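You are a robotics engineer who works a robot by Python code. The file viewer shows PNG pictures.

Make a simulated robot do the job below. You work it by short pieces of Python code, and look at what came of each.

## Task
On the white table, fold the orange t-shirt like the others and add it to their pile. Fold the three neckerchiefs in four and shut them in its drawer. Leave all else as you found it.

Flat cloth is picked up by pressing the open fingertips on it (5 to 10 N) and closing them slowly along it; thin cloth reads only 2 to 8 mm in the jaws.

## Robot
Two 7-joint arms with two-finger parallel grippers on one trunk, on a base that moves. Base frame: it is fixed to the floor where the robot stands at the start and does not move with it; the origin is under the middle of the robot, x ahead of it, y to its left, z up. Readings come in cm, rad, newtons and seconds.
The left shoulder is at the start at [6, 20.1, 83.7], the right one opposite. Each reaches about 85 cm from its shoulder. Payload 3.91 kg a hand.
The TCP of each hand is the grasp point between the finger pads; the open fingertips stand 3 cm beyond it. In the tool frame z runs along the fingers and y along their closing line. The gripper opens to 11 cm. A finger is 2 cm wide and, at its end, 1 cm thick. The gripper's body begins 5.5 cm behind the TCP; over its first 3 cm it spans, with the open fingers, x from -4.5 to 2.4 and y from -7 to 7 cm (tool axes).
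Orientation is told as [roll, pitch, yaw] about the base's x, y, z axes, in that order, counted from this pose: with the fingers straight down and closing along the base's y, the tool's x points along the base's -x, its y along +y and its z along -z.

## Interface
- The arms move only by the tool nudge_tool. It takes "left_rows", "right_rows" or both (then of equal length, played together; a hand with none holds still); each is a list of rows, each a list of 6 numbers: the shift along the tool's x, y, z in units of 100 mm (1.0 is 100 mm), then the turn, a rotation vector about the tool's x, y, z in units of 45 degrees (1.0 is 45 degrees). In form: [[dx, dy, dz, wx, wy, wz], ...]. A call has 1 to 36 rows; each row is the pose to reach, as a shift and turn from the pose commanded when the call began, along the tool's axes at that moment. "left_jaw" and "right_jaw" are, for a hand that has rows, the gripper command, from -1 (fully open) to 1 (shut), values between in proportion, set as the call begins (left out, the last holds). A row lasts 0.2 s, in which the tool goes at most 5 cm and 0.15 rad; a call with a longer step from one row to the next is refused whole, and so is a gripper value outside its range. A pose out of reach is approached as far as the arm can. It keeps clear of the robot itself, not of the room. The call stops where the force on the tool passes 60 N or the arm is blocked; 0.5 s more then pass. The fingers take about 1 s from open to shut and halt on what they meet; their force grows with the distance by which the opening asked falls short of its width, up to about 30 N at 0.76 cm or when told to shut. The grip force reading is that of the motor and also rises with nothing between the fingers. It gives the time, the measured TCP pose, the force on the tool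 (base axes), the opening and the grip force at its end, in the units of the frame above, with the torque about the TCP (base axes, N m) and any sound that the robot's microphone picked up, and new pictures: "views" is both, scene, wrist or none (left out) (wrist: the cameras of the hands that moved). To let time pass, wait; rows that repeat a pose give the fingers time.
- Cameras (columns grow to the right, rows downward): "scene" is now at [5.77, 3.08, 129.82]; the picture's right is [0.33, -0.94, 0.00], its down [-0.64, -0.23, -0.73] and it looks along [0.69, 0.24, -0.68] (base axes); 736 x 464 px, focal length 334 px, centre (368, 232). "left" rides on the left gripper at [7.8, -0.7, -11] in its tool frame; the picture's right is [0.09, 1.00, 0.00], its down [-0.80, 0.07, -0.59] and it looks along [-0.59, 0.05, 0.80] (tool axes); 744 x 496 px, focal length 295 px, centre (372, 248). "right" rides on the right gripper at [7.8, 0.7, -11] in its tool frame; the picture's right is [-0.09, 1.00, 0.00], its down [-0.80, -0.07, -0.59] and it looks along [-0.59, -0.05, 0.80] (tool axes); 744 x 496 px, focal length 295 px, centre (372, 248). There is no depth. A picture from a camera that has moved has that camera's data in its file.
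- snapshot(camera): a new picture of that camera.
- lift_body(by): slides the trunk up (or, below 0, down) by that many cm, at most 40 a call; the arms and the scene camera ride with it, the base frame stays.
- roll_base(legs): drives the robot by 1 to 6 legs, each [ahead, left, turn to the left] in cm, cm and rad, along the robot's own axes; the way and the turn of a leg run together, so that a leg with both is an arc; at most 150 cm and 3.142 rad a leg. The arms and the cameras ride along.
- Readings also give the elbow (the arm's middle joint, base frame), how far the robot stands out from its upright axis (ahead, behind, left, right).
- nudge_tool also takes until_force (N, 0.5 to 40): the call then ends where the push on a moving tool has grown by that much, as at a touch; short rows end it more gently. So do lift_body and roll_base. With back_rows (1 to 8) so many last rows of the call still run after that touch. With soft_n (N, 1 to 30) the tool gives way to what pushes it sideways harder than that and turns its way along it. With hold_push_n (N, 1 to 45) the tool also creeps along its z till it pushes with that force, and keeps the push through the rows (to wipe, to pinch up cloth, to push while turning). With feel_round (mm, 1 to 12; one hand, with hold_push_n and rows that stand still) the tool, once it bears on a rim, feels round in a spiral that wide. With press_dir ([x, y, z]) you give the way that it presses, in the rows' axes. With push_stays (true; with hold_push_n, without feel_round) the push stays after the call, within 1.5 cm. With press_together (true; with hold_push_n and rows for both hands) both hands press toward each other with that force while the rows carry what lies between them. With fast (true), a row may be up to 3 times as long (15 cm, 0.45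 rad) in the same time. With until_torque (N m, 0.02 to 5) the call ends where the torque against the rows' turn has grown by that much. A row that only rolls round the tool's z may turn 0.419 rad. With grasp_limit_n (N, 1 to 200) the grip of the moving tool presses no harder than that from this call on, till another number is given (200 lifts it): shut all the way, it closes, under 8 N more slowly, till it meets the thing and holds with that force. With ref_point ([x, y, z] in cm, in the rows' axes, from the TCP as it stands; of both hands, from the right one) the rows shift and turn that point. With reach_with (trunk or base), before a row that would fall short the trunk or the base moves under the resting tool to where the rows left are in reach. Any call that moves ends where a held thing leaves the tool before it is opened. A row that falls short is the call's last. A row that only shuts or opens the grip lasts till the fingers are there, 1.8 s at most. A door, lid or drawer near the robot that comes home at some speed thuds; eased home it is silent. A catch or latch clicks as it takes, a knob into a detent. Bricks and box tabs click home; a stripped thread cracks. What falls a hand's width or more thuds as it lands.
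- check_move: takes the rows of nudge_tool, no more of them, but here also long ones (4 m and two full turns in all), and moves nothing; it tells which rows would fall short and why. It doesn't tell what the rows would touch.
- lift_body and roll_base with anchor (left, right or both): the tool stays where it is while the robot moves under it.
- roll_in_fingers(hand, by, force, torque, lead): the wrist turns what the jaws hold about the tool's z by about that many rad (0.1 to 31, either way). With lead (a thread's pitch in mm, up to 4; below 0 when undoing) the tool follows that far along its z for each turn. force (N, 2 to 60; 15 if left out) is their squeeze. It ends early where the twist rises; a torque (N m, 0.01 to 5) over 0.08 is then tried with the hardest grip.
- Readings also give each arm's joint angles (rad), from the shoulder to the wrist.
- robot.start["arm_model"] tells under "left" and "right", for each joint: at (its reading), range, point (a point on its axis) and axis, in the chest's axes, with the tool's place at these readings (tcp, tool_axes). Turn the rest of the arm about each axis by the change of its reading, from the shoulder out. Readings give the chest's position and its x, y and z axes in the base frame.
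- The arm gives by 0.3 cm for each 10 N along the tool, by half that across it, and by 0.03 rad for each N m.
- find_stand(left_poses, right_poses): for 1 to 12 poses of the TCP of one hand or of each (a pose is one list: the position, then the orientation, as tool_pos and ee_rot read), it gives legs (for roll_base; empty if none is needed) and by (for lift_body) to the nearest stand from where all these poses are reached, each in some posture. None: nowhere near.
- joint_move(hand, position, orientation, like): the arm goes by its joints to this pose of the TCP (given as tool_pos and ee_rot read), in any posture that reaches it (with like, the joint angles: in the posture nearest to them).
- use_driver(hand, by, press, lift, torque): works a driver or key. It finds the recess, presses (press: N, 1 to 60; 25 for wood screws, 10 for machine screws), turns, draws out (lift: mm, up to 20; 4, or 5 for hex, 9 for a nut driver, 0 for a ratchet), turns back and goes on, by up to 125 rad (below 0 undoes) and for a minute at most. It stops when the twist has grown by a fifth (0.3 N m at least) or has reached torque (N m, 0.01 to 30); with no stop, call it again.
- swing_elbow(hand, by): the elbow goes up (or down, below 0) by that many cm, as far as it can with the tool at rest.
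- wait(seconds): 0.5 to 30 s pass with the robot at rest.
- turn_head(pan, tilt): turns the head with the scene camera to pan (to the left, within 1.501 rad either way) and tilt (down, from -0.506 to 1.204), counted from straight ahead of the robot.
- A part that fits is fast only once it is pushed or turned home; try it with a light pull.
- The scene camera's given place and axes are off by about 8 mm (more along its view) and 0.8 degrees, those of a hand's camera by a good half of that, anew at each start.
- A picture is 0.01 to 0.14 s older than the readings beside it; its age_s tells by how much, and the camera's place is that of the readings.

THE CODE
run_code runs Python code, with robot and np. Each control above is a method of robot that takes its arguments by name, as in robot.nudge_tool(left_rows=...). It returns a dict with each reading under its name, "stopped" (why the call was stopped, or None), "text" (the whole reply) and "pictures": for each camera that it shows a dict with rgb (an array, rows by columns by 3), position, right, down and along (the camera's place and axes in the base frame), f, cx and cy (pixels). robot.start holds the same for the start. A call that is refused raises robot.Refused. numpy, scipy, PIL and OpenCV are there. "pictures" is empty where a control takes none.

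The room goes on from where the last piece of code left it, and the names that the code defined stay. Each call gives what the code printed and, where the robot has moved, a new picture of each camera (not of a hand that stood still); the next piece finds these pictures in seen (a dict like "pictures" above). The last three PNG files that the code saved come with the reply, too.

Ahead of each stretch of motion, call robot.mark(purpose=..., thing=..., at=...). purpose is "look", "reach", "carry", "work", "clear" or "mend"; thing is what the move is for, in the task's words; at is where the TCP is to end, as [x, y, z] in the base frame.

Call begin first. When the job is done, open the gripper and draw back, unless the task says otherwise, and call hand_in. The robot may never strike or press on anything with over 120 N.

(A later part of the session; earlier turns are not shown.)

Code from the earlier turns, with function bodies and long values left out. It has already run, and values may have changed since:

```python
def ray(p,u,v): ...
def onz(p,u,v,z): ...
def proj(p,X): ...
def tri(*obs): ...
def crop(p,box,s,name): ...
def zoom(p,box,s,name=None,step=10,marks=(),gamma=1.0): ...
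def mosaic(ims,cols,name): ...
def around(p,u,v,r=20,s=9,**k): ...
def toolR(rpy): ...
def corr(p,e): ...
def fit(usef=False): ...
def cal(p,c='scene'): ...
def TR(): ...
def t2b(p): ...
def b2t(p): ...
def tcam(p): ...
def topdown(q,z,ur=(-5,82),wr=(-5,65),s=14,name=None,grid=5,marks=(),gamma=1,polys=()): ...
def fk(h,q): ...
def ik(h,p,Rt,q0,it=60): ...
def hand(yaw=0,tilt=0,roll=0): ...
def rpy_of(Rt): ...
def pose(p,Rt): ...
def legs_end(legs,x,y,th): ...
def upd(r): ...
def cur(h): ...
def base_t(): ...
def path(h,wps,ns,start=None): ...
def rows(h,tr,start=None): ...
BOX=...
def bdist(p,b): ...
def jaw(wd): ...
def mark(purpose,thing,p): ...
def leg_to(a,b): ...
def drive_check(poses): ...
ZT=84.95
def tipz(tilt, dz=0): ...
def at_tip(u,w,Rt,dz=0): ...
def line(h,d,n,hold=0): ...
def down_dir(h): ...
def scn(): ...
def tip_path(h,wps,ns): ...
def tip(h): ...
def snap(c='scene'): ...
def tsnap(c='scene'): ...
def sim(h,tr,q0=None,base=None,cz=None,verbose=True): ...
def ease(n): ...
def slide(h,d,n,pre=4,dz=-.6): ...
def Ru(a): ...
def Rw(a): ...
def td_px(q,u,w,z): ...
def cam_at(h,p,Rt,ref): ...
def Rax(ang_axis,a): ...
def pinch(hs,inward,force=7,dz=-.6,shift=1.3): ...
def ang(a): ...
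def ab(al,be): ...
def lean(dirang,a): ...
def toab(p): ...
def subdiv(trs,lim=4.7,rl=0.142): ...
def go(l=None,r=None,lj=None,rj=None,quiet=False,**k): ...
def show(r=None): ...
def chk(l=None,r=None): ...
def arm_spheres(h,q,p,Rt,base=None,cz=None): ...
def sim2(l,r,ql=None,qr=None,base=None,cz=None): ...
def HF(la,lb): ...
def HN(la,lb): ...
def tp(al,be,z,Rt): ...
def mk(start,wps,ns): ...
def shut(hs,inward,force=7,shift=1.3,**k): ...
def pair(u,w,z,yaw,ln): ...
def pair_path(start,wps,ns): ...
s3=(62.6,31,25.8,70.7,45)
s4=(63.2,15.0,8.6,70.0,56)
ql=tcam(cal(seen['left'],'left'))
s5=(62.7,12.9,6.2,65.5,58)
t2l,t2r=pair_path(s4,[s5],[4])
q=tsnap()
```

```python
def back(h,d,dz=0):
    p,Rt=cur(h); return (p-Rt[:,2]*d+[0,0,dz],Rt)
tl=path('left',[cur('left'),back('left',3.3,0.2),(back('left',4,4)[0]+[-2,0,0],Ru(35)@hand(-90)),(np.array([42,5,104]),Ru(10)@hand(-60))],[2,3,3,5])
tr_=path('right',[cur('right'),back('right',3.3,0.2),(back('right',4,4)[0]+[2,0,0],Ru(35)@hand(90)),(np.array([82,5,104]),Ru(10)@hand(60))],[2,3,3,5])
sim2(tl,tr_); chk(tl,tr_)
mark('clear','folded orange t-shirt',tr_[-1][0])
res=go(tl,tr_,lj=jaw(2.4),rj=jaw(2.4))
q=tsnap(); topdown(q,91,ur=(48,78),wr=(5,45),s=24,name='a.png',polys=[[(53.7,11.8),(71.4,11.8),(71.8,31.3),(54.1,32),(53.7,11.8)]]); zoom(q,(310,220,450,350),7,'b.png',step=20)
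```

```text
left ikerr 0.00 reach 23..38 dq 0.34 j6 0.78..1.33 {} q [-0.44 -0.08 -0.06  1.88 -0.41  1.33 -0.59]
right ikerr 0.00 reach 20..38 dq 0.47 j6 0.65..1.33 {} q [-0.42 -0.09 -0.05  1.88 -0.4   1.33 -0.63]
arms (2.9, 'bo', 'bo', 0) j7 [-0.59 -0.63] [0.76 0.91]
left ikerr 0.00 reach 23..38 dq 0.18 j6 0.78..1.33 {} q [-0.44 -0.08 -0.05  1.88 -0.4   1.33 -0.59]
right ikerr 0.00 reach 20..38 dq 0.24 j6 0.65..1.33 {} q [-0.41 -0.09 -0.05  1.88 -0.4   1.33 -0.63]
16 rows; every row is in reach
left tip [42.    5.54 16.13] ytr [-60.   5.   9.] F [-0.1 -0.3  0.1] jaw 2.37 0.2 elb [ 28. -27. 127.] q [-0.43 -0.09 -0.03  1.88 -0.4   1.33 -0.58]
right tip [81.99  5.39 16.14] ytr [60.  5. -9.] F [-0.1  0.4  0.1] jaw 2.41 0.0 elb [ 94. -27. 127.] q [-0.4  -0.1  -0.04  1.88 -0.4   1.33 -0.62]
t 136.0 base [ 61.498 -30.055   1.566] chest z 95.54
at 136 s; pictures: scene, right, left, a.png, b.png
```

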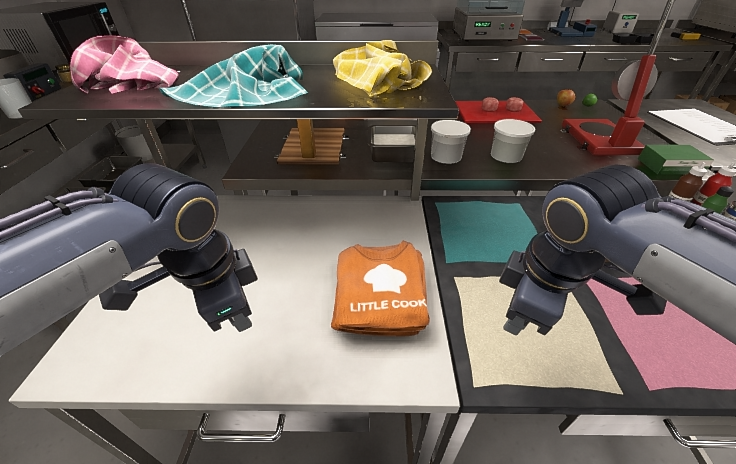

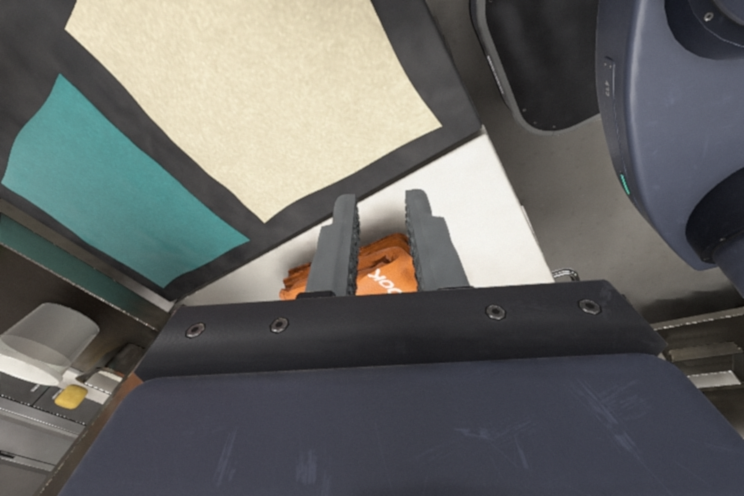

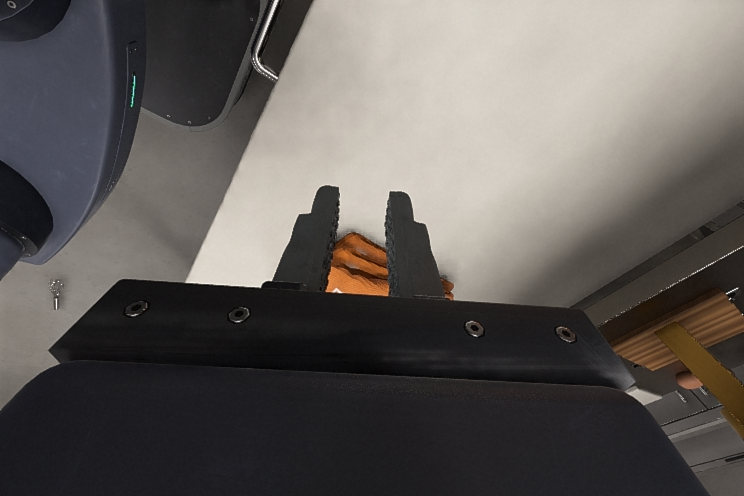

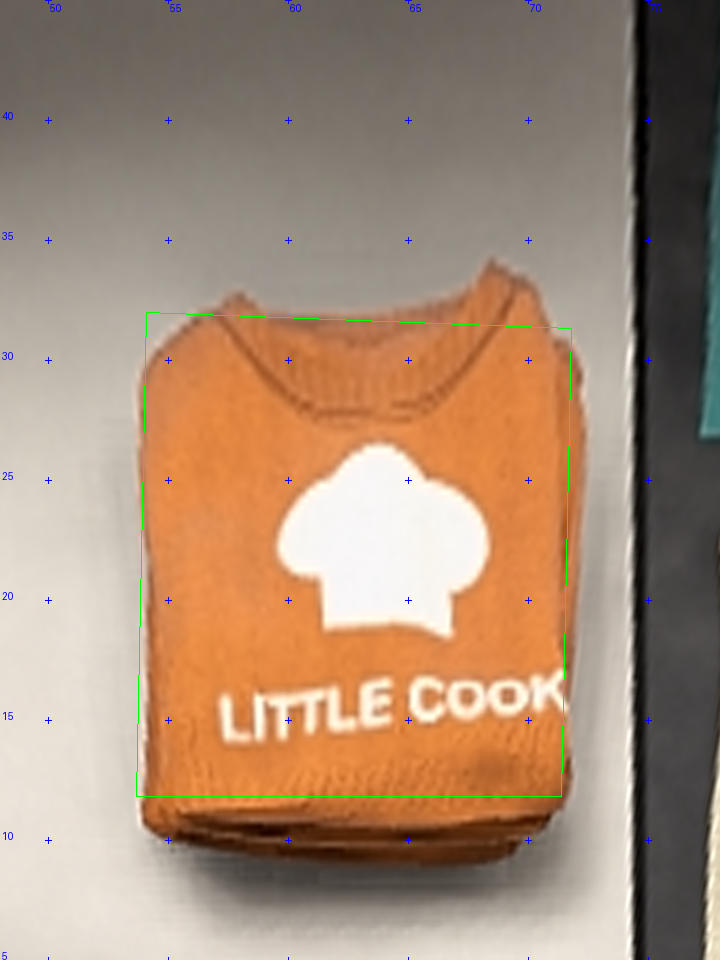

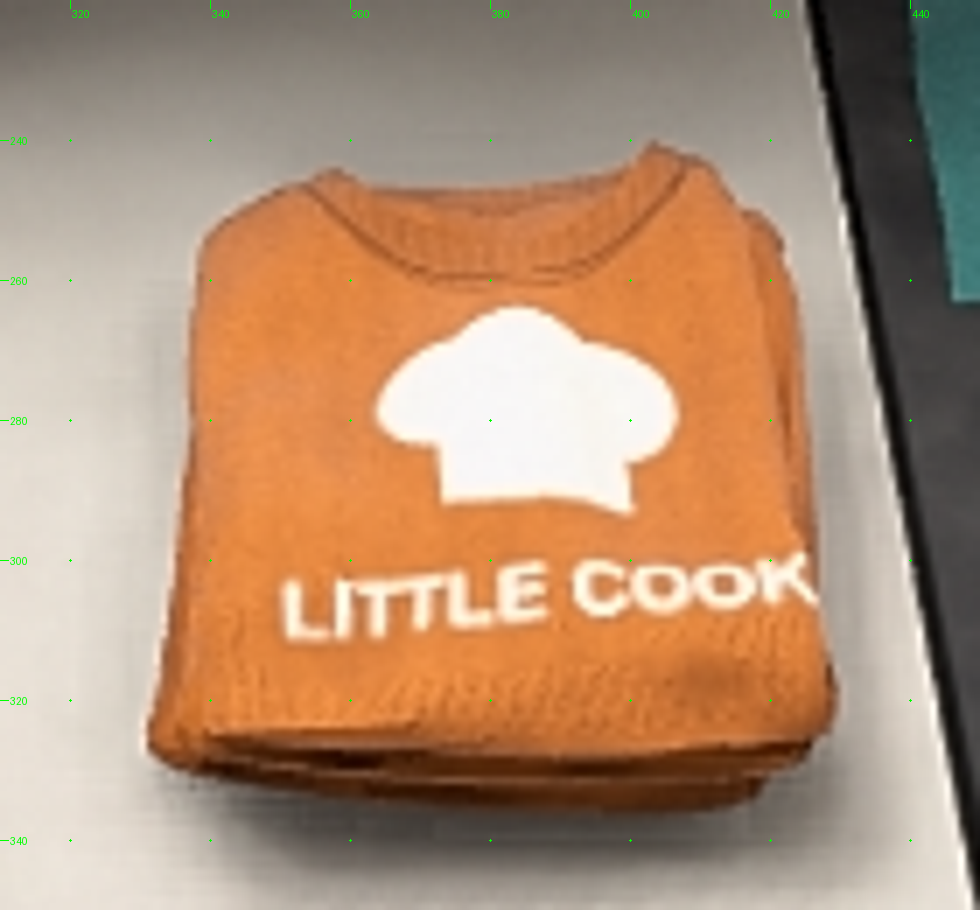

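```python
import inspect, time
show()
q=tsnap('scene')
from PIL import Image
Image.fromarray(q['rgb']).resize((1472,928),Image.LANCZOS).save('s.png')
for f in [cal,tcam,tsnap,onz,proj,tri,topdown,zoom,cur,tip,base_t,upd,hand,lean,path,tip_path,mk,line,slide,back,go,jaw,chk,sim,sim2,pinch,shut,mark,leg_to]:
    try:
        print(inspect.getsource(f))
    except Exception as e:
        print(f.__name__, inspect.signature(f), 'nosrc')
```

```text
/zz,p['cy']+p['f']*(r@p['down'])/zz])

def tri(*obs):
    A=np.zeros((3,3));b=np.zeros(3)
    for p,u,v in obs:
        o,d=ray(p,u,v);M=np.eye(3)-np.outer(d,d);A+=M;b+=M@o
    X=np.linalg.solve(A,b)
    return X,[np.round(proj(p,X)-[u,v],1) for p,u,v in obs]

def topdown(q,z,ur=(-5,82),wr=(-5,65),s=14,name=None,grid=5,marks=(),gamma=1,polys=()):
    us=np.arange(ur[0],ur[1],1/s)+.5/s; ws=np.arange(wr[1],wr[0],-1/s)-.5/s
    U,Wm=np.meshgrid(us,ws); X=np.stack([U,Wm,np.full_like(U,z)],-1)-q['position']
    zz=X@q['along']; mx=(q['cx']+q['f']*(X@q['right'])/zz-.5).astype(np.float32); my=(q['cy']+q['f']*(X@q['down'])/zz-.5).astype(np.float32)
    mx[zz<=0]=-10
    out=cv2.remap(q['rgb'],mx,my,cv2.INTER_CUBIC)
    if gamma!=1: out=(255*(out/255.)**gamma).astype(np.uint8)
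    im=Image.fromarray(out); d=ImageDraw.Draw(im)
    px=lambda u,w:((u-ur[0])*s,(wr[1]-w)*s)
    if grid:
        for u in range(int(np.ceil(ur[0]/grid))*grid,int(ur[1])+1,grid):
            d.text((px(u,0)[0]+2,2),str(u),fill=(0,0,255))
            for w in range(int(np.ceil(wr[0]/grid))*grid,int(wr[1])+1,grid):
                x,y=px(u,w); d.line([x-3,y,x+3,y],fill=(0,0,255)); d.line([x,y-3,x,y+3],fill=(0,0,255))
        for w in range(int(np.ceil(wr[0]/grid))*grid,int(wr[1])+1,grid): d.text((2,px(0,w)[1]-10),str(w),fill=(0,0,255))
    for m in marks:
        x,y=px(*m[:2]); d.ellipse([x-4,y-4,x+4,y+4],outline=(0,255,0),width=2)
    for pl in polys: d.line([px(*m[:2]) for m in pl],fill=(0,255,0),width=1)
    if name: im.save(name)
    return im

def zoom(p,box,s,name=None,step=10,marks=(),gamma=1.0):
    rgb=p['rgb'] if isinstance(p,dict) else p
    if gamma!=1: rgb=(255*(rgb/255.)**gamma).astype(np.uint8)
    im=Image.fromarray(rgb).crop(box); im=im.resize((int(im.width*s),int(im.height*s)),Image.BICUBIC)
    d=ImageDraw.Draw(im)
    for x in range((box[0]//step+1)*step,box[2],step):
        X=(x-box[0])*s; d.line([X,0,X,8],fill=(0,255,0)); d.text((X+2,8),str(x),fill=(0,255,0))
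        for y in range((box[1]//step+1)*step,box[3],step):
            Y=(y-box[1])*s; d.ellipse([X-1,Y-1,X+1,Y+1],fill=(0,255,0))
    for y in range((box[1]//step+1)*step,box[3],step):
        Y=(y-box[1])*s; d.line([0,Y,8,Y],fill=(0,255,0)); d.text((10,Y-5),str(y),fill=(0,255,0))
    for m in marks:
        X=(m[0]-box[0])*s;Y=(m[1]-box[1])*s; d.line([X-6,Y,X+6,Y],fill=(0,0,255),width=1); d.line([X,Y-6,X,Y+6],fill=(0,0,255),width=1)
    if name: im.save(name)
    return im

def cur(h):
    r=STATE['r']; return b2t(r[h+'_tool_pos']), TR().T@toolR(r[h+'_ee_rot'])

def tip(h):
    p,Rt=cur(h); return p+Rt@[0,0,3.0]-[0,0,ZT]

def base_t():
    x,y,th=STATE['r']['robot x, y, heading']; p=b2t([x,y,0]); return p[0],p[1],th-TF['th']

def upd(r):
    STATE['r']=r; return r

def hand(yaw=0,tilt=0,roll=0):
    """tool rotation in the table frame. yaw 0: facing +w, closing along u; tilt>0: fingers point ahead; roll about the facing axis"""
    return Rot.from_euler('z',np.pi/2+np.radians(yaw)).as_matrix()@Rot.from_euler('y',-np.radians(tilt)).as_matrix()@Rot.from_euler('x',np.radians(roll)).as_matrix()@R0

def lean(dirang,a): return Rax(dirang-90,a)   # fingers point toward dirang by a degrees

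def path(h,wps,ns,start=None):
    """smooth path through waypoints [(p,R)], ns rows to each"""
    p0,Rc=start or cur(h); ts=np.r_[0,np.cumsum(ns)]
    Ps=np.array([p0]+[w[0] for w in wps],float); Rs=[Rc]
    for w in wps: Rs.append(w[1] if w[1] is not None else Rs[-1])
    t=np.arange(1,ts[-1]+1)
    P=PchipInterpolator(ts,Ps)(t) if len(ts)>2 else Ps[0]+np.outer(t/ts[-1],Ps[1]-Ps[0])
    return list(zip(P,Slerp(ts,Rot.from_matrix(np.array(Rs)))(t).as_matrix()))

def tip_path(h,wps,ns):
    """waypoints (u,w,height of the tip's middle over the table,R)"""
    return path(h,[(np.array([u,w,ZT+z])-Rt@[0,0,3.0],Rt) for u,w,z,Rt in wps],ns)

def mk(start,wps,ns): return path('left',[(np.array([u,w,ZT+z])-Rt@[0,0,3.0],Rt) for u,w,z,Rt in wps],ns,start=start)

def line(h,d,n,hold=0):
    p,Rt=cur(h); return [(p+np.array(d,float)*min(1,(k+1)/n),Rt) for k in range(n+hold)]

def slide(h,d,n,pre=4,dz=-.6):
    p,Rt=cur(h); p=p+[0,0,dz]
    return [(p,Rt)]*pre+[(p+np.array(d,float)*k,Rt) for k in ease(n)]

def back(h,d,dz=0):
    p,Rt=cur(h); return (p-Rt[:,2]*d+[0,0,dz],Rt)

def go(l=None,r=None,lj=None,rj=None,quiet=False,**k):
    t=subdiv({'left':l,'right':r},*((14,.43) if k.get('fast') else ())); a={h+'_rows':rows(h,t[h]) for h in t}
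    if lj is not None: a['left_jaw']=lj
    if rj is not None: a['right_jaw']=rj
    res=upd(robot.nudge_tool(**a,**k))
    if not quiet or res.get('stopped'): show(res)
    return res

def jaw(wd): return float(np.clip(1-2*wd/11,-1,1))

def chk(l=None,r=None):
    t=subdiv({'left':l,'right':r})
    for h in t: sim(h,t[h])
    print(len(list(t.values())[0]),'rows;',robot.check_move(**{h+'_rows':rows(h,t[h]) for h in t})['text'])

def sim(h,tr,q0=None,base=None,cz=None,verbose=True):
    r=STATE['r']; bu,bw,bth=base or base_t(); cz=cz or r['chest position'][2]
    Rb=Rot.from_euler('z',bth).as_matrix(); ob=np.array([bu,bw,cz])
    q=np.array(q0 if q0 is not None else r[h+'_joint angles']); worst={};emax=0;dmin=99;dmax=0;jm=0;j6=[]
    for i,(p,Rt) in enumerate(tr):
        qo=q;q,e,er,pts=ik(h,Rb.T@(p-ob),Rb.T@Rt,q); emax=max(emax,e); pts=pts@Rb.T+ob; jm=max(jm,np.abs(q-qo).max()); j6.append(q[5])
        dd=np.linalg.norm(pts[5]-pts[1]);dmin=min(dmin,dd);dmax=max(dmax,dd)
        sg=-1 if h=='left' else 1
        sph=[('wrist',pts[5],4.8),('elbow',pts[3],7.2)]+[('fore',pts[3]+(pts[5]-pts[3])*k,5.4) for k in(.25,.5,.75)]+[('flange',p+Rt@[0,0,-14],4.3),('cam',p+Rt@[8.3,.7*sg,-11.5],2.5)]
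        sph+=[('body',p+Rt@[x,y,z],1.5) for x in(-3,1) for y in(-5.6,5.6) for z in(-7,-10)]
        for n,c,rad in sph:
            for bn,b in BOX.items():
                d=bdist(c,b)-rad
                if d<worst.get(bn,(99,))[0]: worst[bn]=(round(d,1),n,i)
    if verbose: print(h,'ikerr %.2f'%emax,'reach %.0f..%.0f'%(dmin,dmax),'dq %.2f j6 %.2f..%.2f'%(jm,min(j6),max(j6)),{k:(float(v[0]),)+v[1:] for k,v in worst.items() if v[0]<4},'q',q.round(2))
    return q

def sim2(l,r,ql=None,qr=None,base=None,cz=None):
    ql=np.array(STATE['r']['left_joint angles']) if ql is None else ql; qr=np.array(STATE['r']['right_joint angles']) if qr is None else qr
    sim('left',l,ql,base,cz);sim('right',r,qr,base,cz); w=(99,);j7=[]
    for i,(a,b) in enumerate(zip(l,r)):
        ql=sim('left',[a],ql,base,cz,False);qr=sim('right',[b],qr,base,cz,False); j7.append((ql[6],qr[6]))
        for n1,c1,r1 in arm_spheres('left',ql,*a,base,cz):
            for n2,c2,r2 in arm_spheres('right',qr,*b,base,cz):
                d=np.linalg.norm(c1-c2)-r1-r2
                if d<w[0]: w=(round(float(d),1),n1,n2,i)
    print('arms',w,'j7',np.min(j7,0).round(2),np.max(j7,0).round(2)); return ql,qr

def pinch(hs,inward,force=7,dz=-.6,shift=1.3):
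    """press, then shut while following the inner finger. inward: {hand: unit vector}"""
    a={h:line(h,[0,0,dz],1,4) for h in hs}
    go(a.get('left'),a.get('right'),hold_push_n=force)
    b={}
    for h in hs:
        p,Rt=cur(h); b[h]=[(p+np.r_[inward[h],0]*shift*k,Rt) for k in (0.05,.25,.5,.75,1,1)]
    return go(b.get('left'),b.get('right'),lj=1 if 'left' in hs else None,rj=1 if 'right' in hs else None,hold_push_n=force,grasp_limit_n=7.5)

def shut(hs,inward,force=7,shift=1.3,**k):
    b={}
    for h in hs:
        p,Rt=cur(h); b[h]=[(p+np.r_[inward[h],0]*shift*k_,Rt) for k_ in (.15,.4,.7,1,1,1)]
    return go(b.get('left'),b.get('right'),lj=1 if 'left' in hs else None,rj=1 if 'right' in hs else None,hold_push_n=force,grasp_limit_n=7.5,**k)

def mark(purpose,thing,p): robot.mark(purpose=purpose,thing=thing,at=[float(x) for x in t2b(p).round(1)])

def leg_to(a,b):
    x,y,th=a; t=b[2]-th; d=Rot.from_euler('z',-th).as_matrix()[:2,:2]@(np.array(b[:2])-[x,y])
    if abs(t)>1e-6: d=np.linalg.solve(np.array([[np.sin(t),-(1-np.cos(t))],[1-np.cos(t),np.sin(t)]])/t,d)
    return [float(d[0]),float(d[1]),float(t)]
at 136 s; pictures: s.png
```

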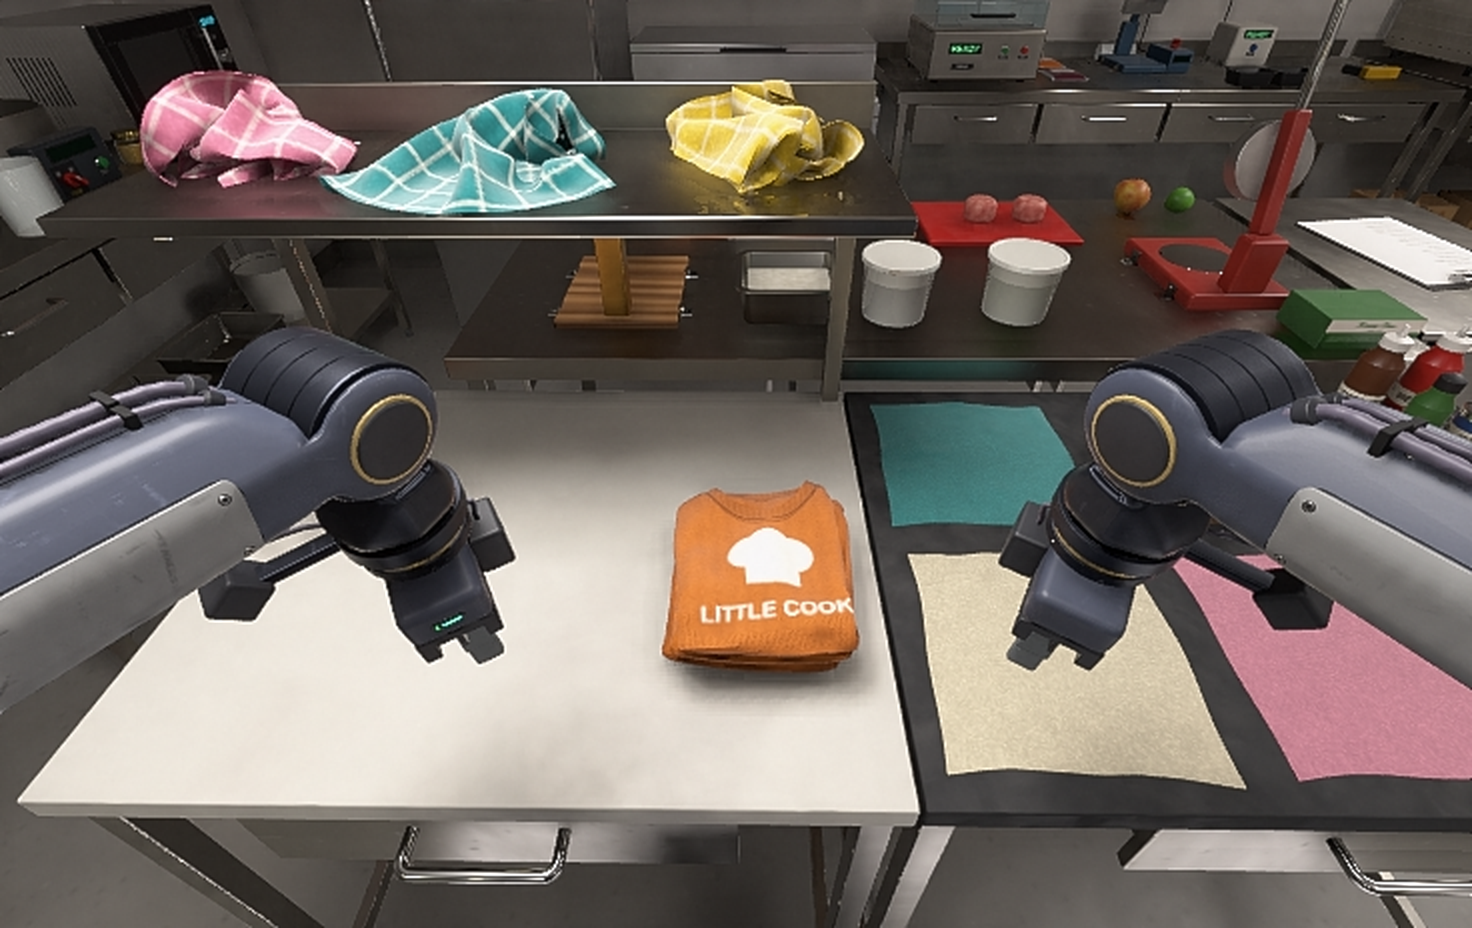

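```python
show()
S_A=tsnap('scene')
print(S_A['position'],S_A['along'])
zoom(S_A,(55,25,320,125),5.5,'a.png')
zoom(S_A,(310,25,460,125),8,'b.png')
print(BOX)
```

```text
left tip [42.    5.54 16.13] ytr [-60.   5.   9.] F [-0.1 -0.3  0.1] jaw 2.37 0.2 elb [ 28. -27. 127.] q [-0.43 -0.09 -0.03  1.88 -0.4   1.33 -0.58]
right tip [81.99  5.39 16.14] ytr [60.  5. -9.] F [-0.1  0.4  0.1] jaw 2.41 0.0 elb [ 94. -27. 127.] q [-0.4  -0.1  -0.04  1.88 -0.4   1.33 -0.62]
t 136.0 base [ 61.498 -30.055   1.566] chest z 95.54
[ 61.352 -23.961 142.592] [-0.014  0.764 -0.645]
{'shelf': ([-0.3, 32.7, 119.6], [76, 61.5, 122]), 'lip': ([-0.3, 59, 121], [76, 61.5, 126.5]), 'top': ([-0.3, 0, 82.3], [76, 61.5, 84.95]), 'postL': ([0, 58, 84], [4, 62, 120]), 'postR': ([71, 58, 84], [75, 62, 120])}
at 136 s; pictures: a.png, b.png
```

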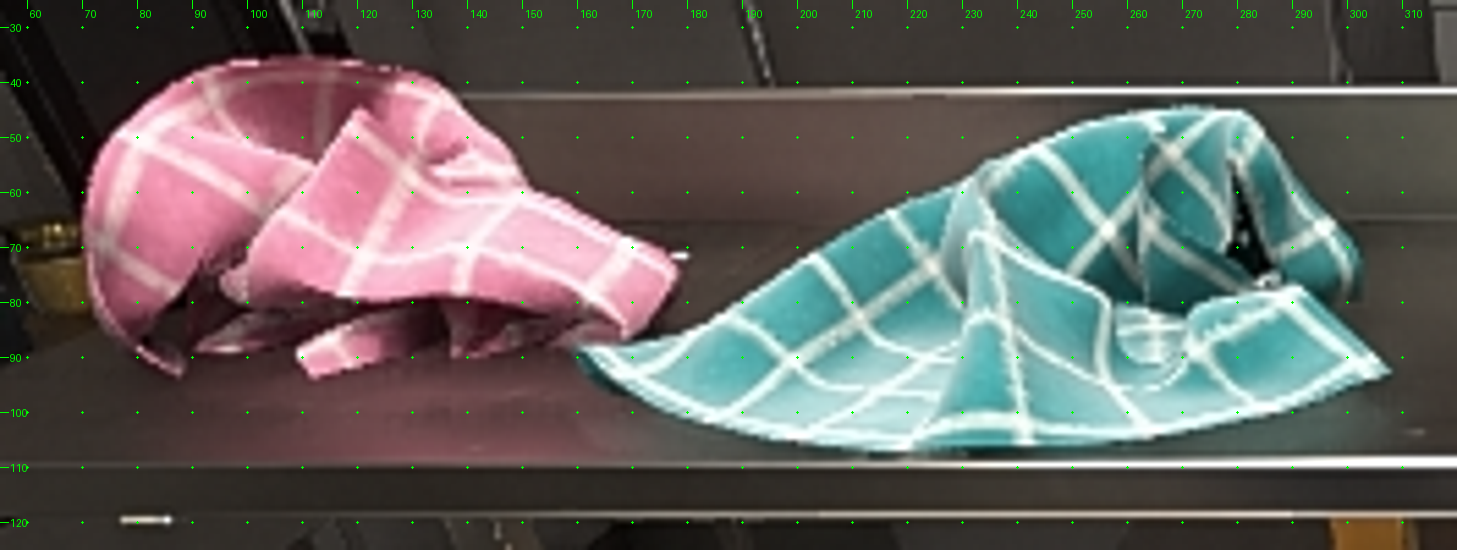

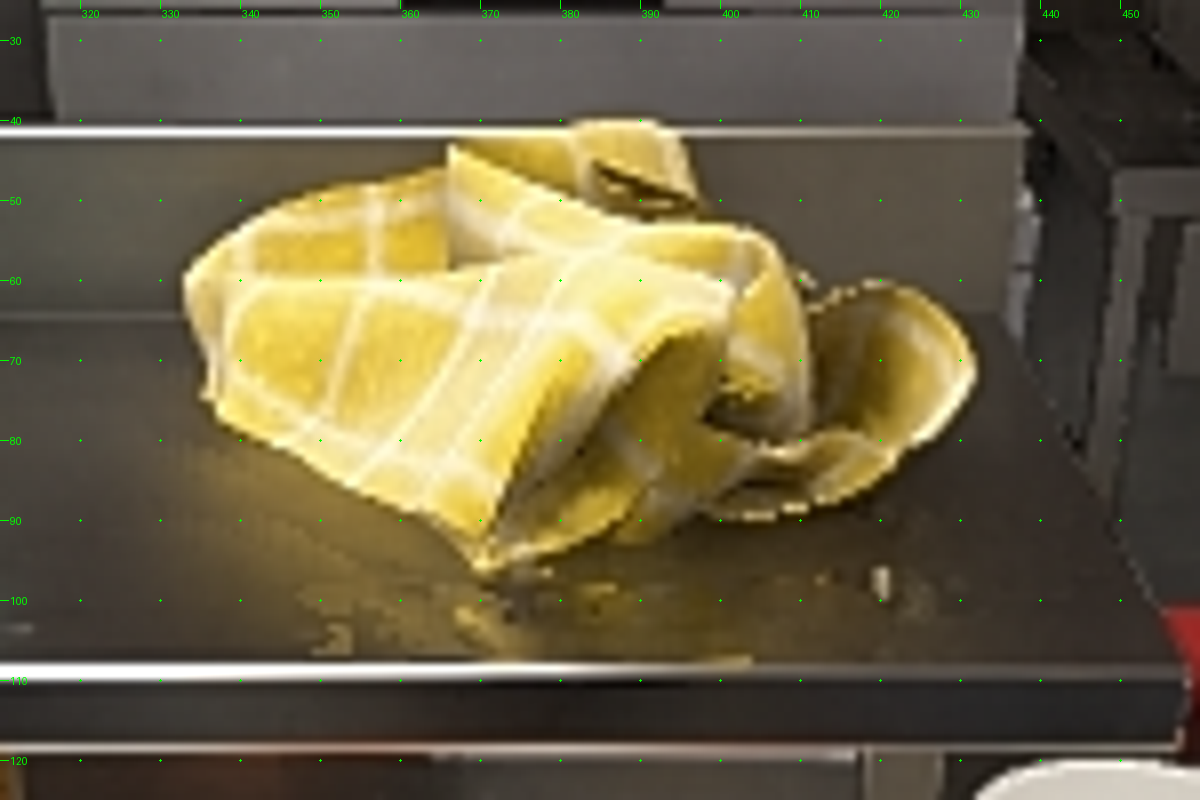

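```python
import os,glob
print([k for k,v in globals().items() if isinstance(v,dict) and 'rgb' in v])
Image.fromarray(robot.start['pictures']['scene']['rgb']).resize((1472,928),Image.LANCZOS).save('st.png')
print(os.getcwd(), sorted(glob.glob('*.png')))
```

```text
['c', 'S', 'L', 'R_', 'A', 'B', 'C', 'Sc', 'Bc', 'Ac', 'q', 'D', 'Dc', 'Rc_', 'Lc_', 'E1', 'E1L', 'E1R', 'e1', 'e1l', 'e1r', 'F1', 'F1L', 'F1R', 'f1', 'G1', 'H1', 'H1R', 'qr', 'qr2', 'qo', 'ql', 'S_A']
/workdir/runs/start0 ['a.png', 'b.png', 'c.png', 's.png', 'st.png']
at 136 s; pictures: st.png
```

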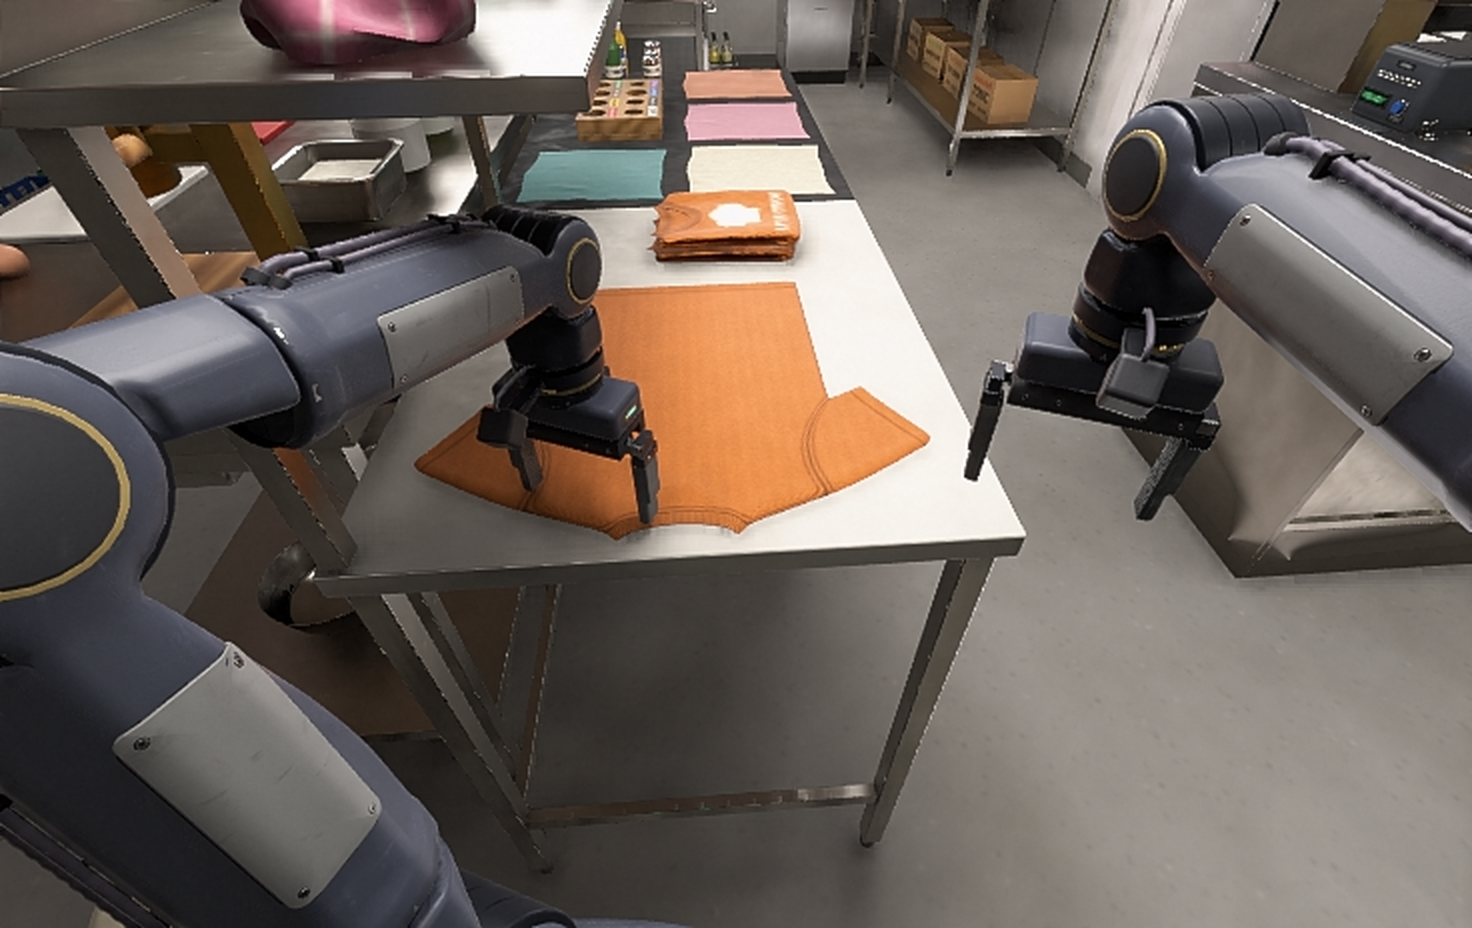

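```python
mark('reach','neckerchiefs on the shelf',[42,5.5,ZT+38])
r=upd(robot.lift_body(by=18)); show(r)
S_B=tsnap('scene')
mark('reach','neckerchiefs on the shelf',[15,9.5,ZT+38])
r=upd(robot.roll_base(legs=[leg_to(base_t(),(34,-26,np.pi/2))])); show(r)
S_C=tsnap('scene')
topdown(S_B,124,(-2,80),(28,66),17,'a.png')
topdown(S_C,124,(-2,80),(28,66),17,'b.png')
```

```text
left tip [42.03  5.5  34.09] ytr [-60.   5.   9.] F [0.2 0.  0. ] jaw 2.37 0.1 elb [ 28. -27. 145.] q [-0.45 -0.09 -0.05  1.89 -0.41  1.33 -0.58]
right tip [82.01  5.44 34.01] ytr [60.  5. -9.] F [-0.  -0.1  0.1] jaw 2.41 0.1 elb [ 94. -27. 145.] q [-0.43 -0.1  -0.07  1.89 -0.41  1.33 -0.62]
t 138.8 base [ 61.498 -30.055   1.566] chest z 113.54
left tip [13.83  9.44 34.11] ytr [-60.   5.   9.] F [ 0.  -0.4  0.2] jaw 2.37 0.0 elb [  0. -23. 145.] q [-0.45 -0.09 -0.05  1.89 -0.41  1.33 -0.58]
right tip [53.84  9.62 34.06] ytr [61.  5. -9.] F [-0.1  0.  -0.3] jaw 2.41 0.0 elb [ 67. -23. 145.] q [-0.43 -0.1  -0.06  1.89 -0.41  1.33 -0.62]
t 141.1 base [ 33.424 -26.082   1.576] chest z 113.54
at 141 s; pictures: scene, right, left, a.png, b.png
```

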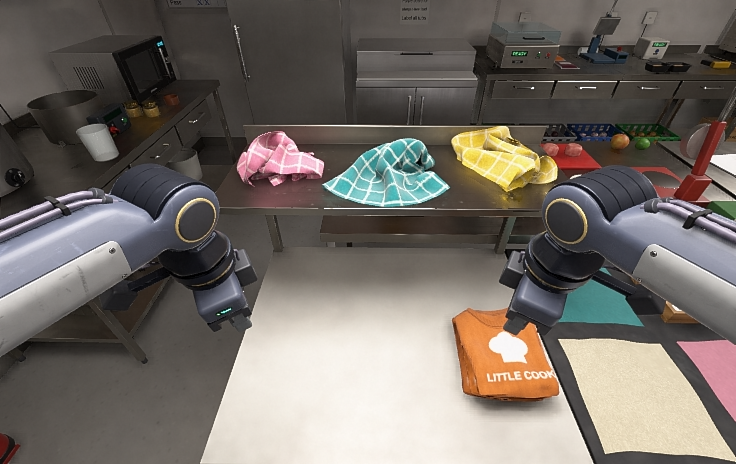

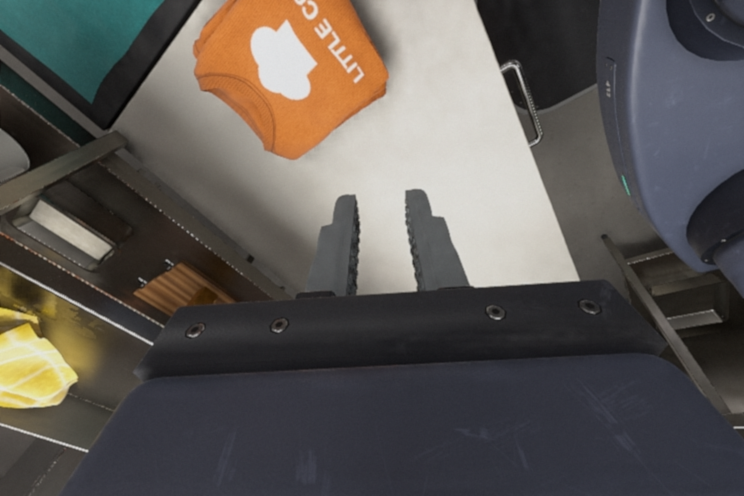

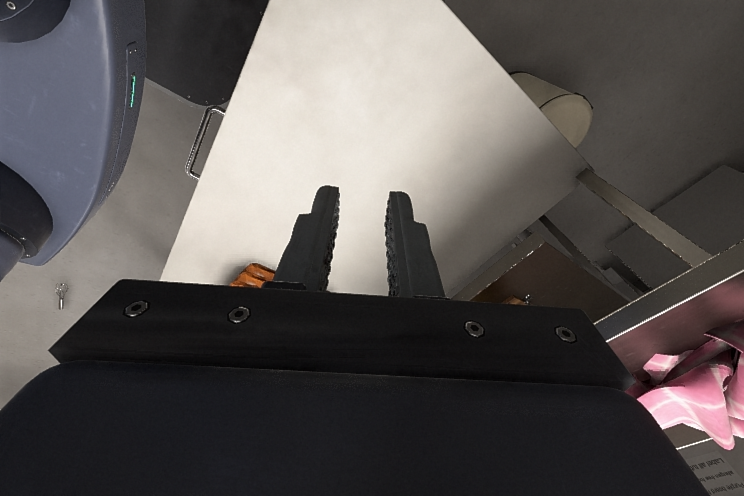

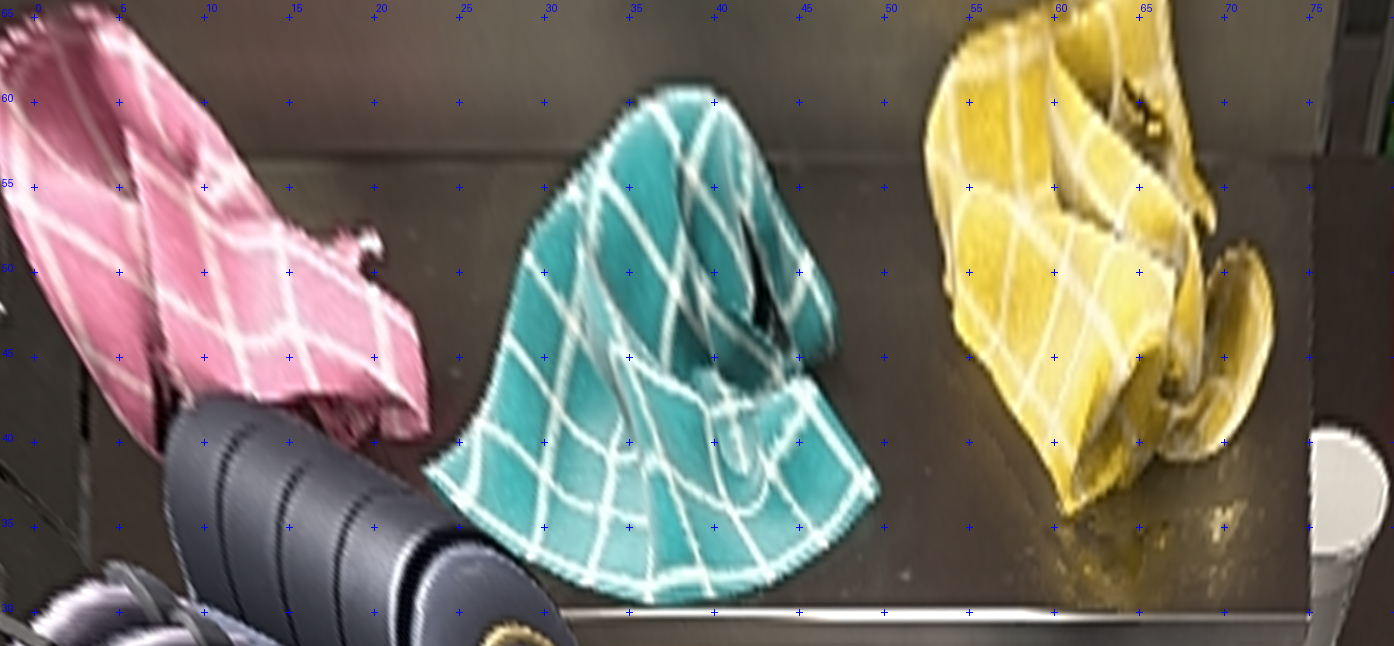

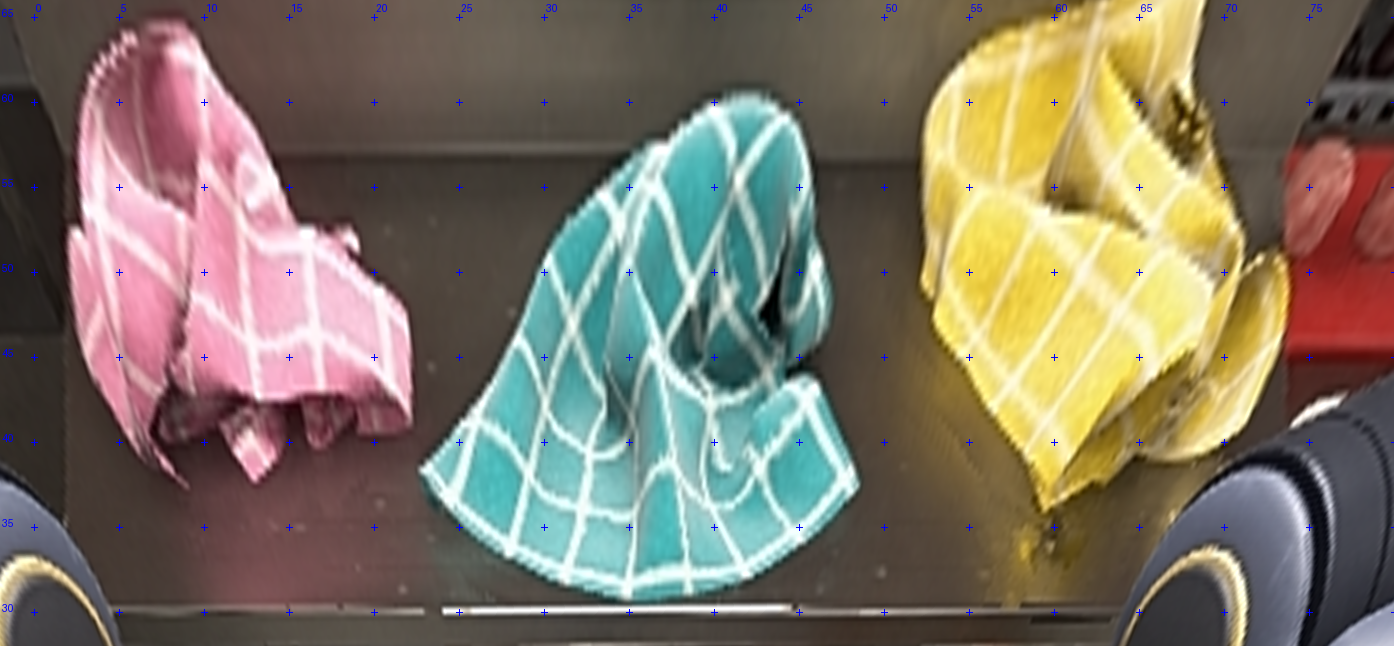

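```python
zoom(S_C,(230,118,460,215),6.4,'a.png')
zoom(S_B,(100,118,330,215),6.4,'b.png')
zoom(S_C,(440,118,570,215),8,'c.png')
```

```text
at 141 s; pictures: a.png, b.png, c.png
```

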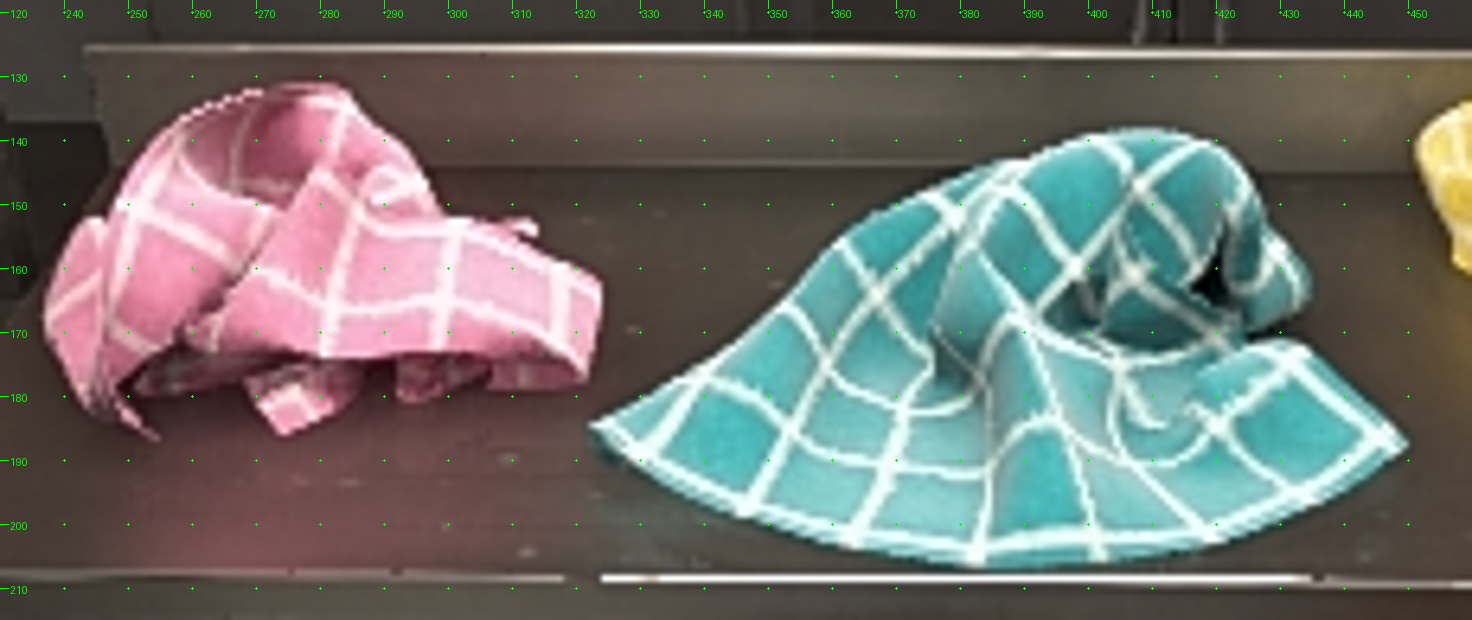

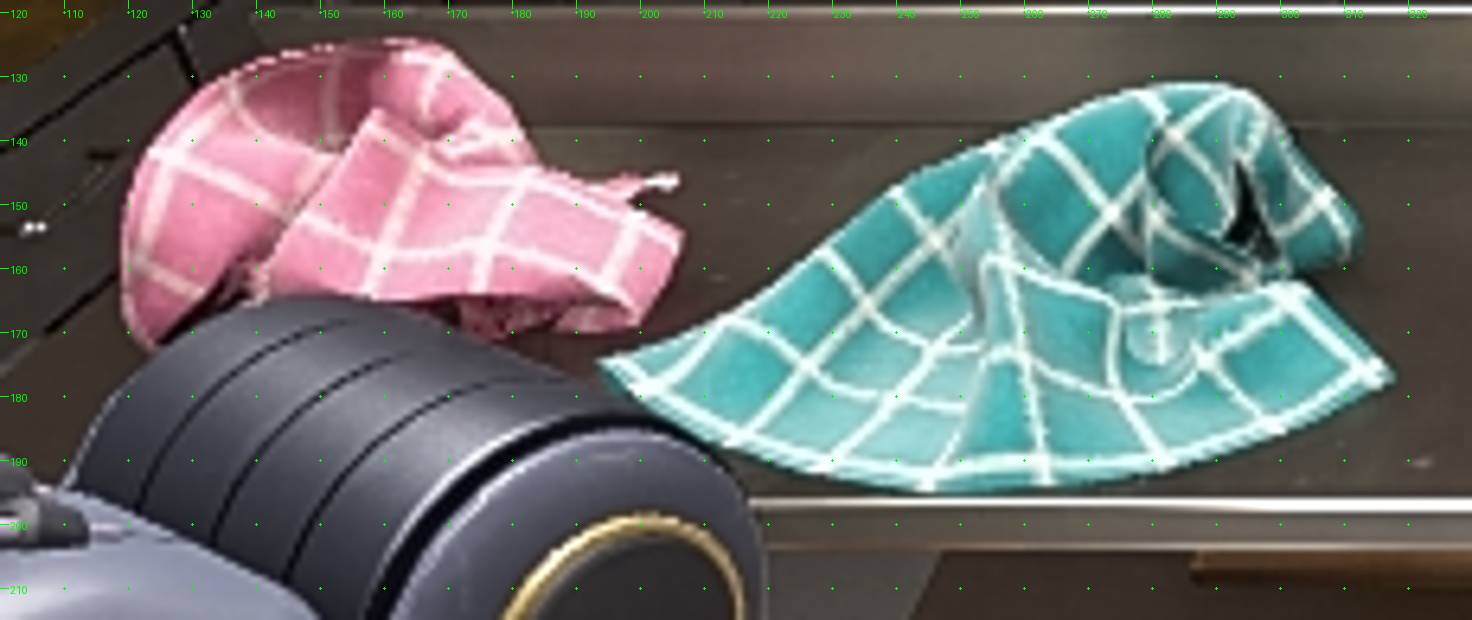

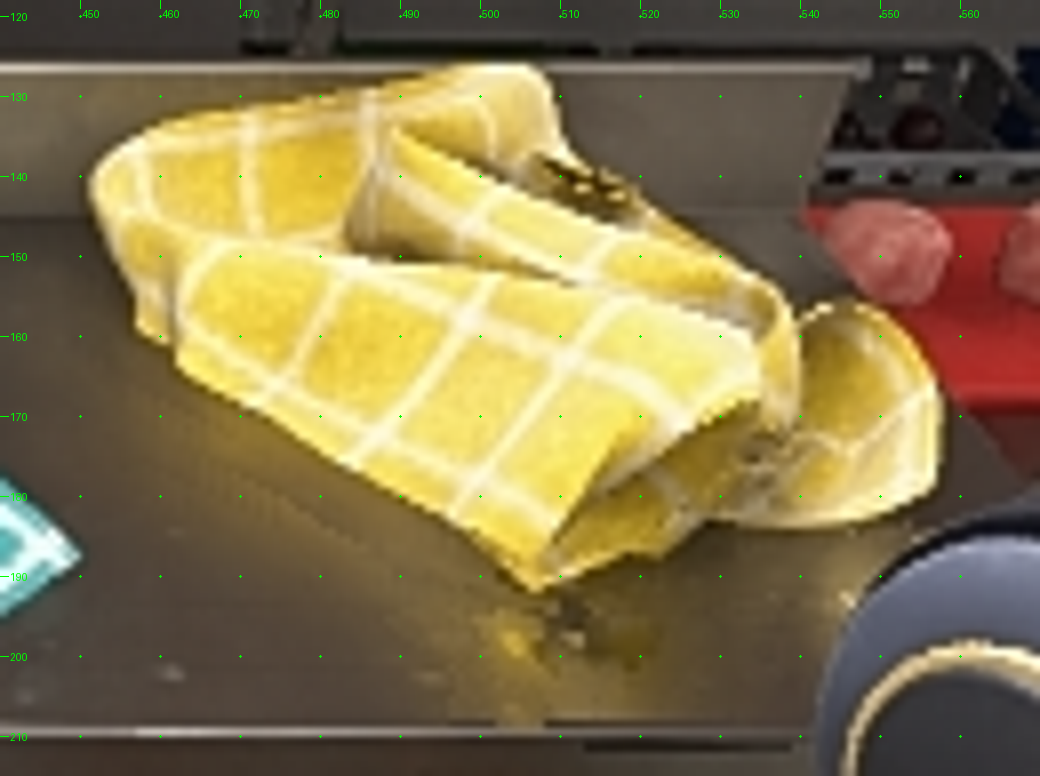

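```python
pts={'cornerL':[(S_C,322,184.5),(S_B,193.5,174.5),(S_A,159,87.5)],
'x0':[(S_C,332.5,188.5),(S_B,201,178.5),(S_A,168.5,94)],
'x1':[(S_C,347,197),(S_B,215,186),(S_A,185,100)],
'x2':[(S_C,363.5,201.5),(S_B,229,190),(S_A,202,103.5)],
'x3':[(S_C,383,203.5),(S_B,246,192),(S_A,221,105)],
'x4':[(S_C,401,201.7),(S_B,263,190.5),(S_A,241,102)],
'x5':[(S_C,418.5,200.5),(S_B,281,189.5),(S_A,263,102.5)],
'x6':[(S_C,433,195),(S_B,298.5,184.5),(S_A,283,99)],
'x7':[(S_C,445.5,186.5),(S_B,313.5,176),(S_A,302.5,91.5)],
'cornerR':[(S_C,450,187.5),(S_B,318,177),(S_A,307.5,92.7)],
'y7':[(S_C,431,174),(S_B,300.5,164.5),(S_A,288,79)],
'y6':[(S_C,420,185),(S_B,288.5,174.5),(S_A,272,88.5)],
'y0':[(S_C,340.5,177),(S_B,213.5,167.5),(S_A,186,83)],
'y1':[(S_C,353.7,186),(S_B,226,175),(S_A,199.5,91)],
'z1':[(S_C,360,176),(S_B,236,165.5),(S_A,211,82)],
'top':[(S_C,407.5,147.5),(S_B,284,139.5),(S_A,268.5,53)],
}
TP={}
for k,o in pts.items():
    X,e=tri(*o); TP[k]=X; print(k,X.round(2),[list(map(float,x)) for x in e])
print([round(float(np.linalg.norm(TP['x%d'%(i+1)]-TP['x%d'%i])),2) for i in range(7)])
print('shelf edge',onz(S_C,400,208.7,121.9),onz(S_B,280,197,121.9),onz(S_A,280,109,121.9))
```

```text
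cornerL [ 22.58  38.71 123.77] [[0.1, -0.0], [-0.2, -0.0], [0.1, 0.1]]
x0 [ 24.63  37.67 123.26] [[-0.9, 0.9], [0.6, 0.5], [0.2, -1.7]]
x1 [ 27.81  36.27 122.37] [[-0.0, -0.1], [0.2, 0.1], [-0.3, -0.1]]
x2 [ 31.19  35.08 122.14] [[0.0, -0.2], [0.5, 0.1], [-0.6, 0.1]]
x3 [ 35.04  34.12 122.28] [[-0.2, 0.2], [0.1, 0.1], [-0.0, -0.3]]
x4 [ 38.61  34.19 122.69] [[0.0, 0.2], [-0.1, -0.2], [0.0, 0.1]]
x5 [ 42.12  35.08 122.34] [[-0.1, 0.3], [0.0, -0.1], [0.1, -0.2]]
x6 [ 45.3   37.22 122.22] [[-0.1, 0.4], [-0.6, -0.1], [0.8, -0.3]]
x7 [ 48.27  40.08 122.57] [[0.0, -0.1], [-0.1, 0.1], [0.1, 0.0]]
cornerR [ 49.22  39.99 122.38] [[0.0, -0.1], [-0.2, 0.0], [0.2, 0.0]]
y7 [ 45.31  42.37 124.16] [[-0.1, 0.1], [0.3, -0.0], [-0.3, -0.1]]
y6 [ 42.86  39.64 123.22] [[0.2, -0.2], [-0.4, 0.0], [0.3, 0.3]]
y0 [ 26.09  41.63 123.78] [[-0.3, 0.1], [0.8, 0.2], [-0.7, -0.4]]
y1 [ 29.    40.04 122.73] [[0.0, -0.6], [0.3, 0.5], [-0.4, 0.0]]
z1 [ 30.27  43.16 123.36] [[0.3, -0.8], [-0.3, 0.5], [0.1, 0.4]]
top [ 40.68  48.93 127.08] [[0.2, -0.2], [-0.2, -0.1], [-0.1, 0.4]]
[3.59, 3.59, 3.97, 3.59, 3.64, 3.83, 4.14]
shelf edge [ 38.384  32.996 121.9  ] [ 42.3    32.883 121.9  ] [ 45.454  33.042 121.9  ]
at 141 s; pictures: none, as the robot has not moved
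```

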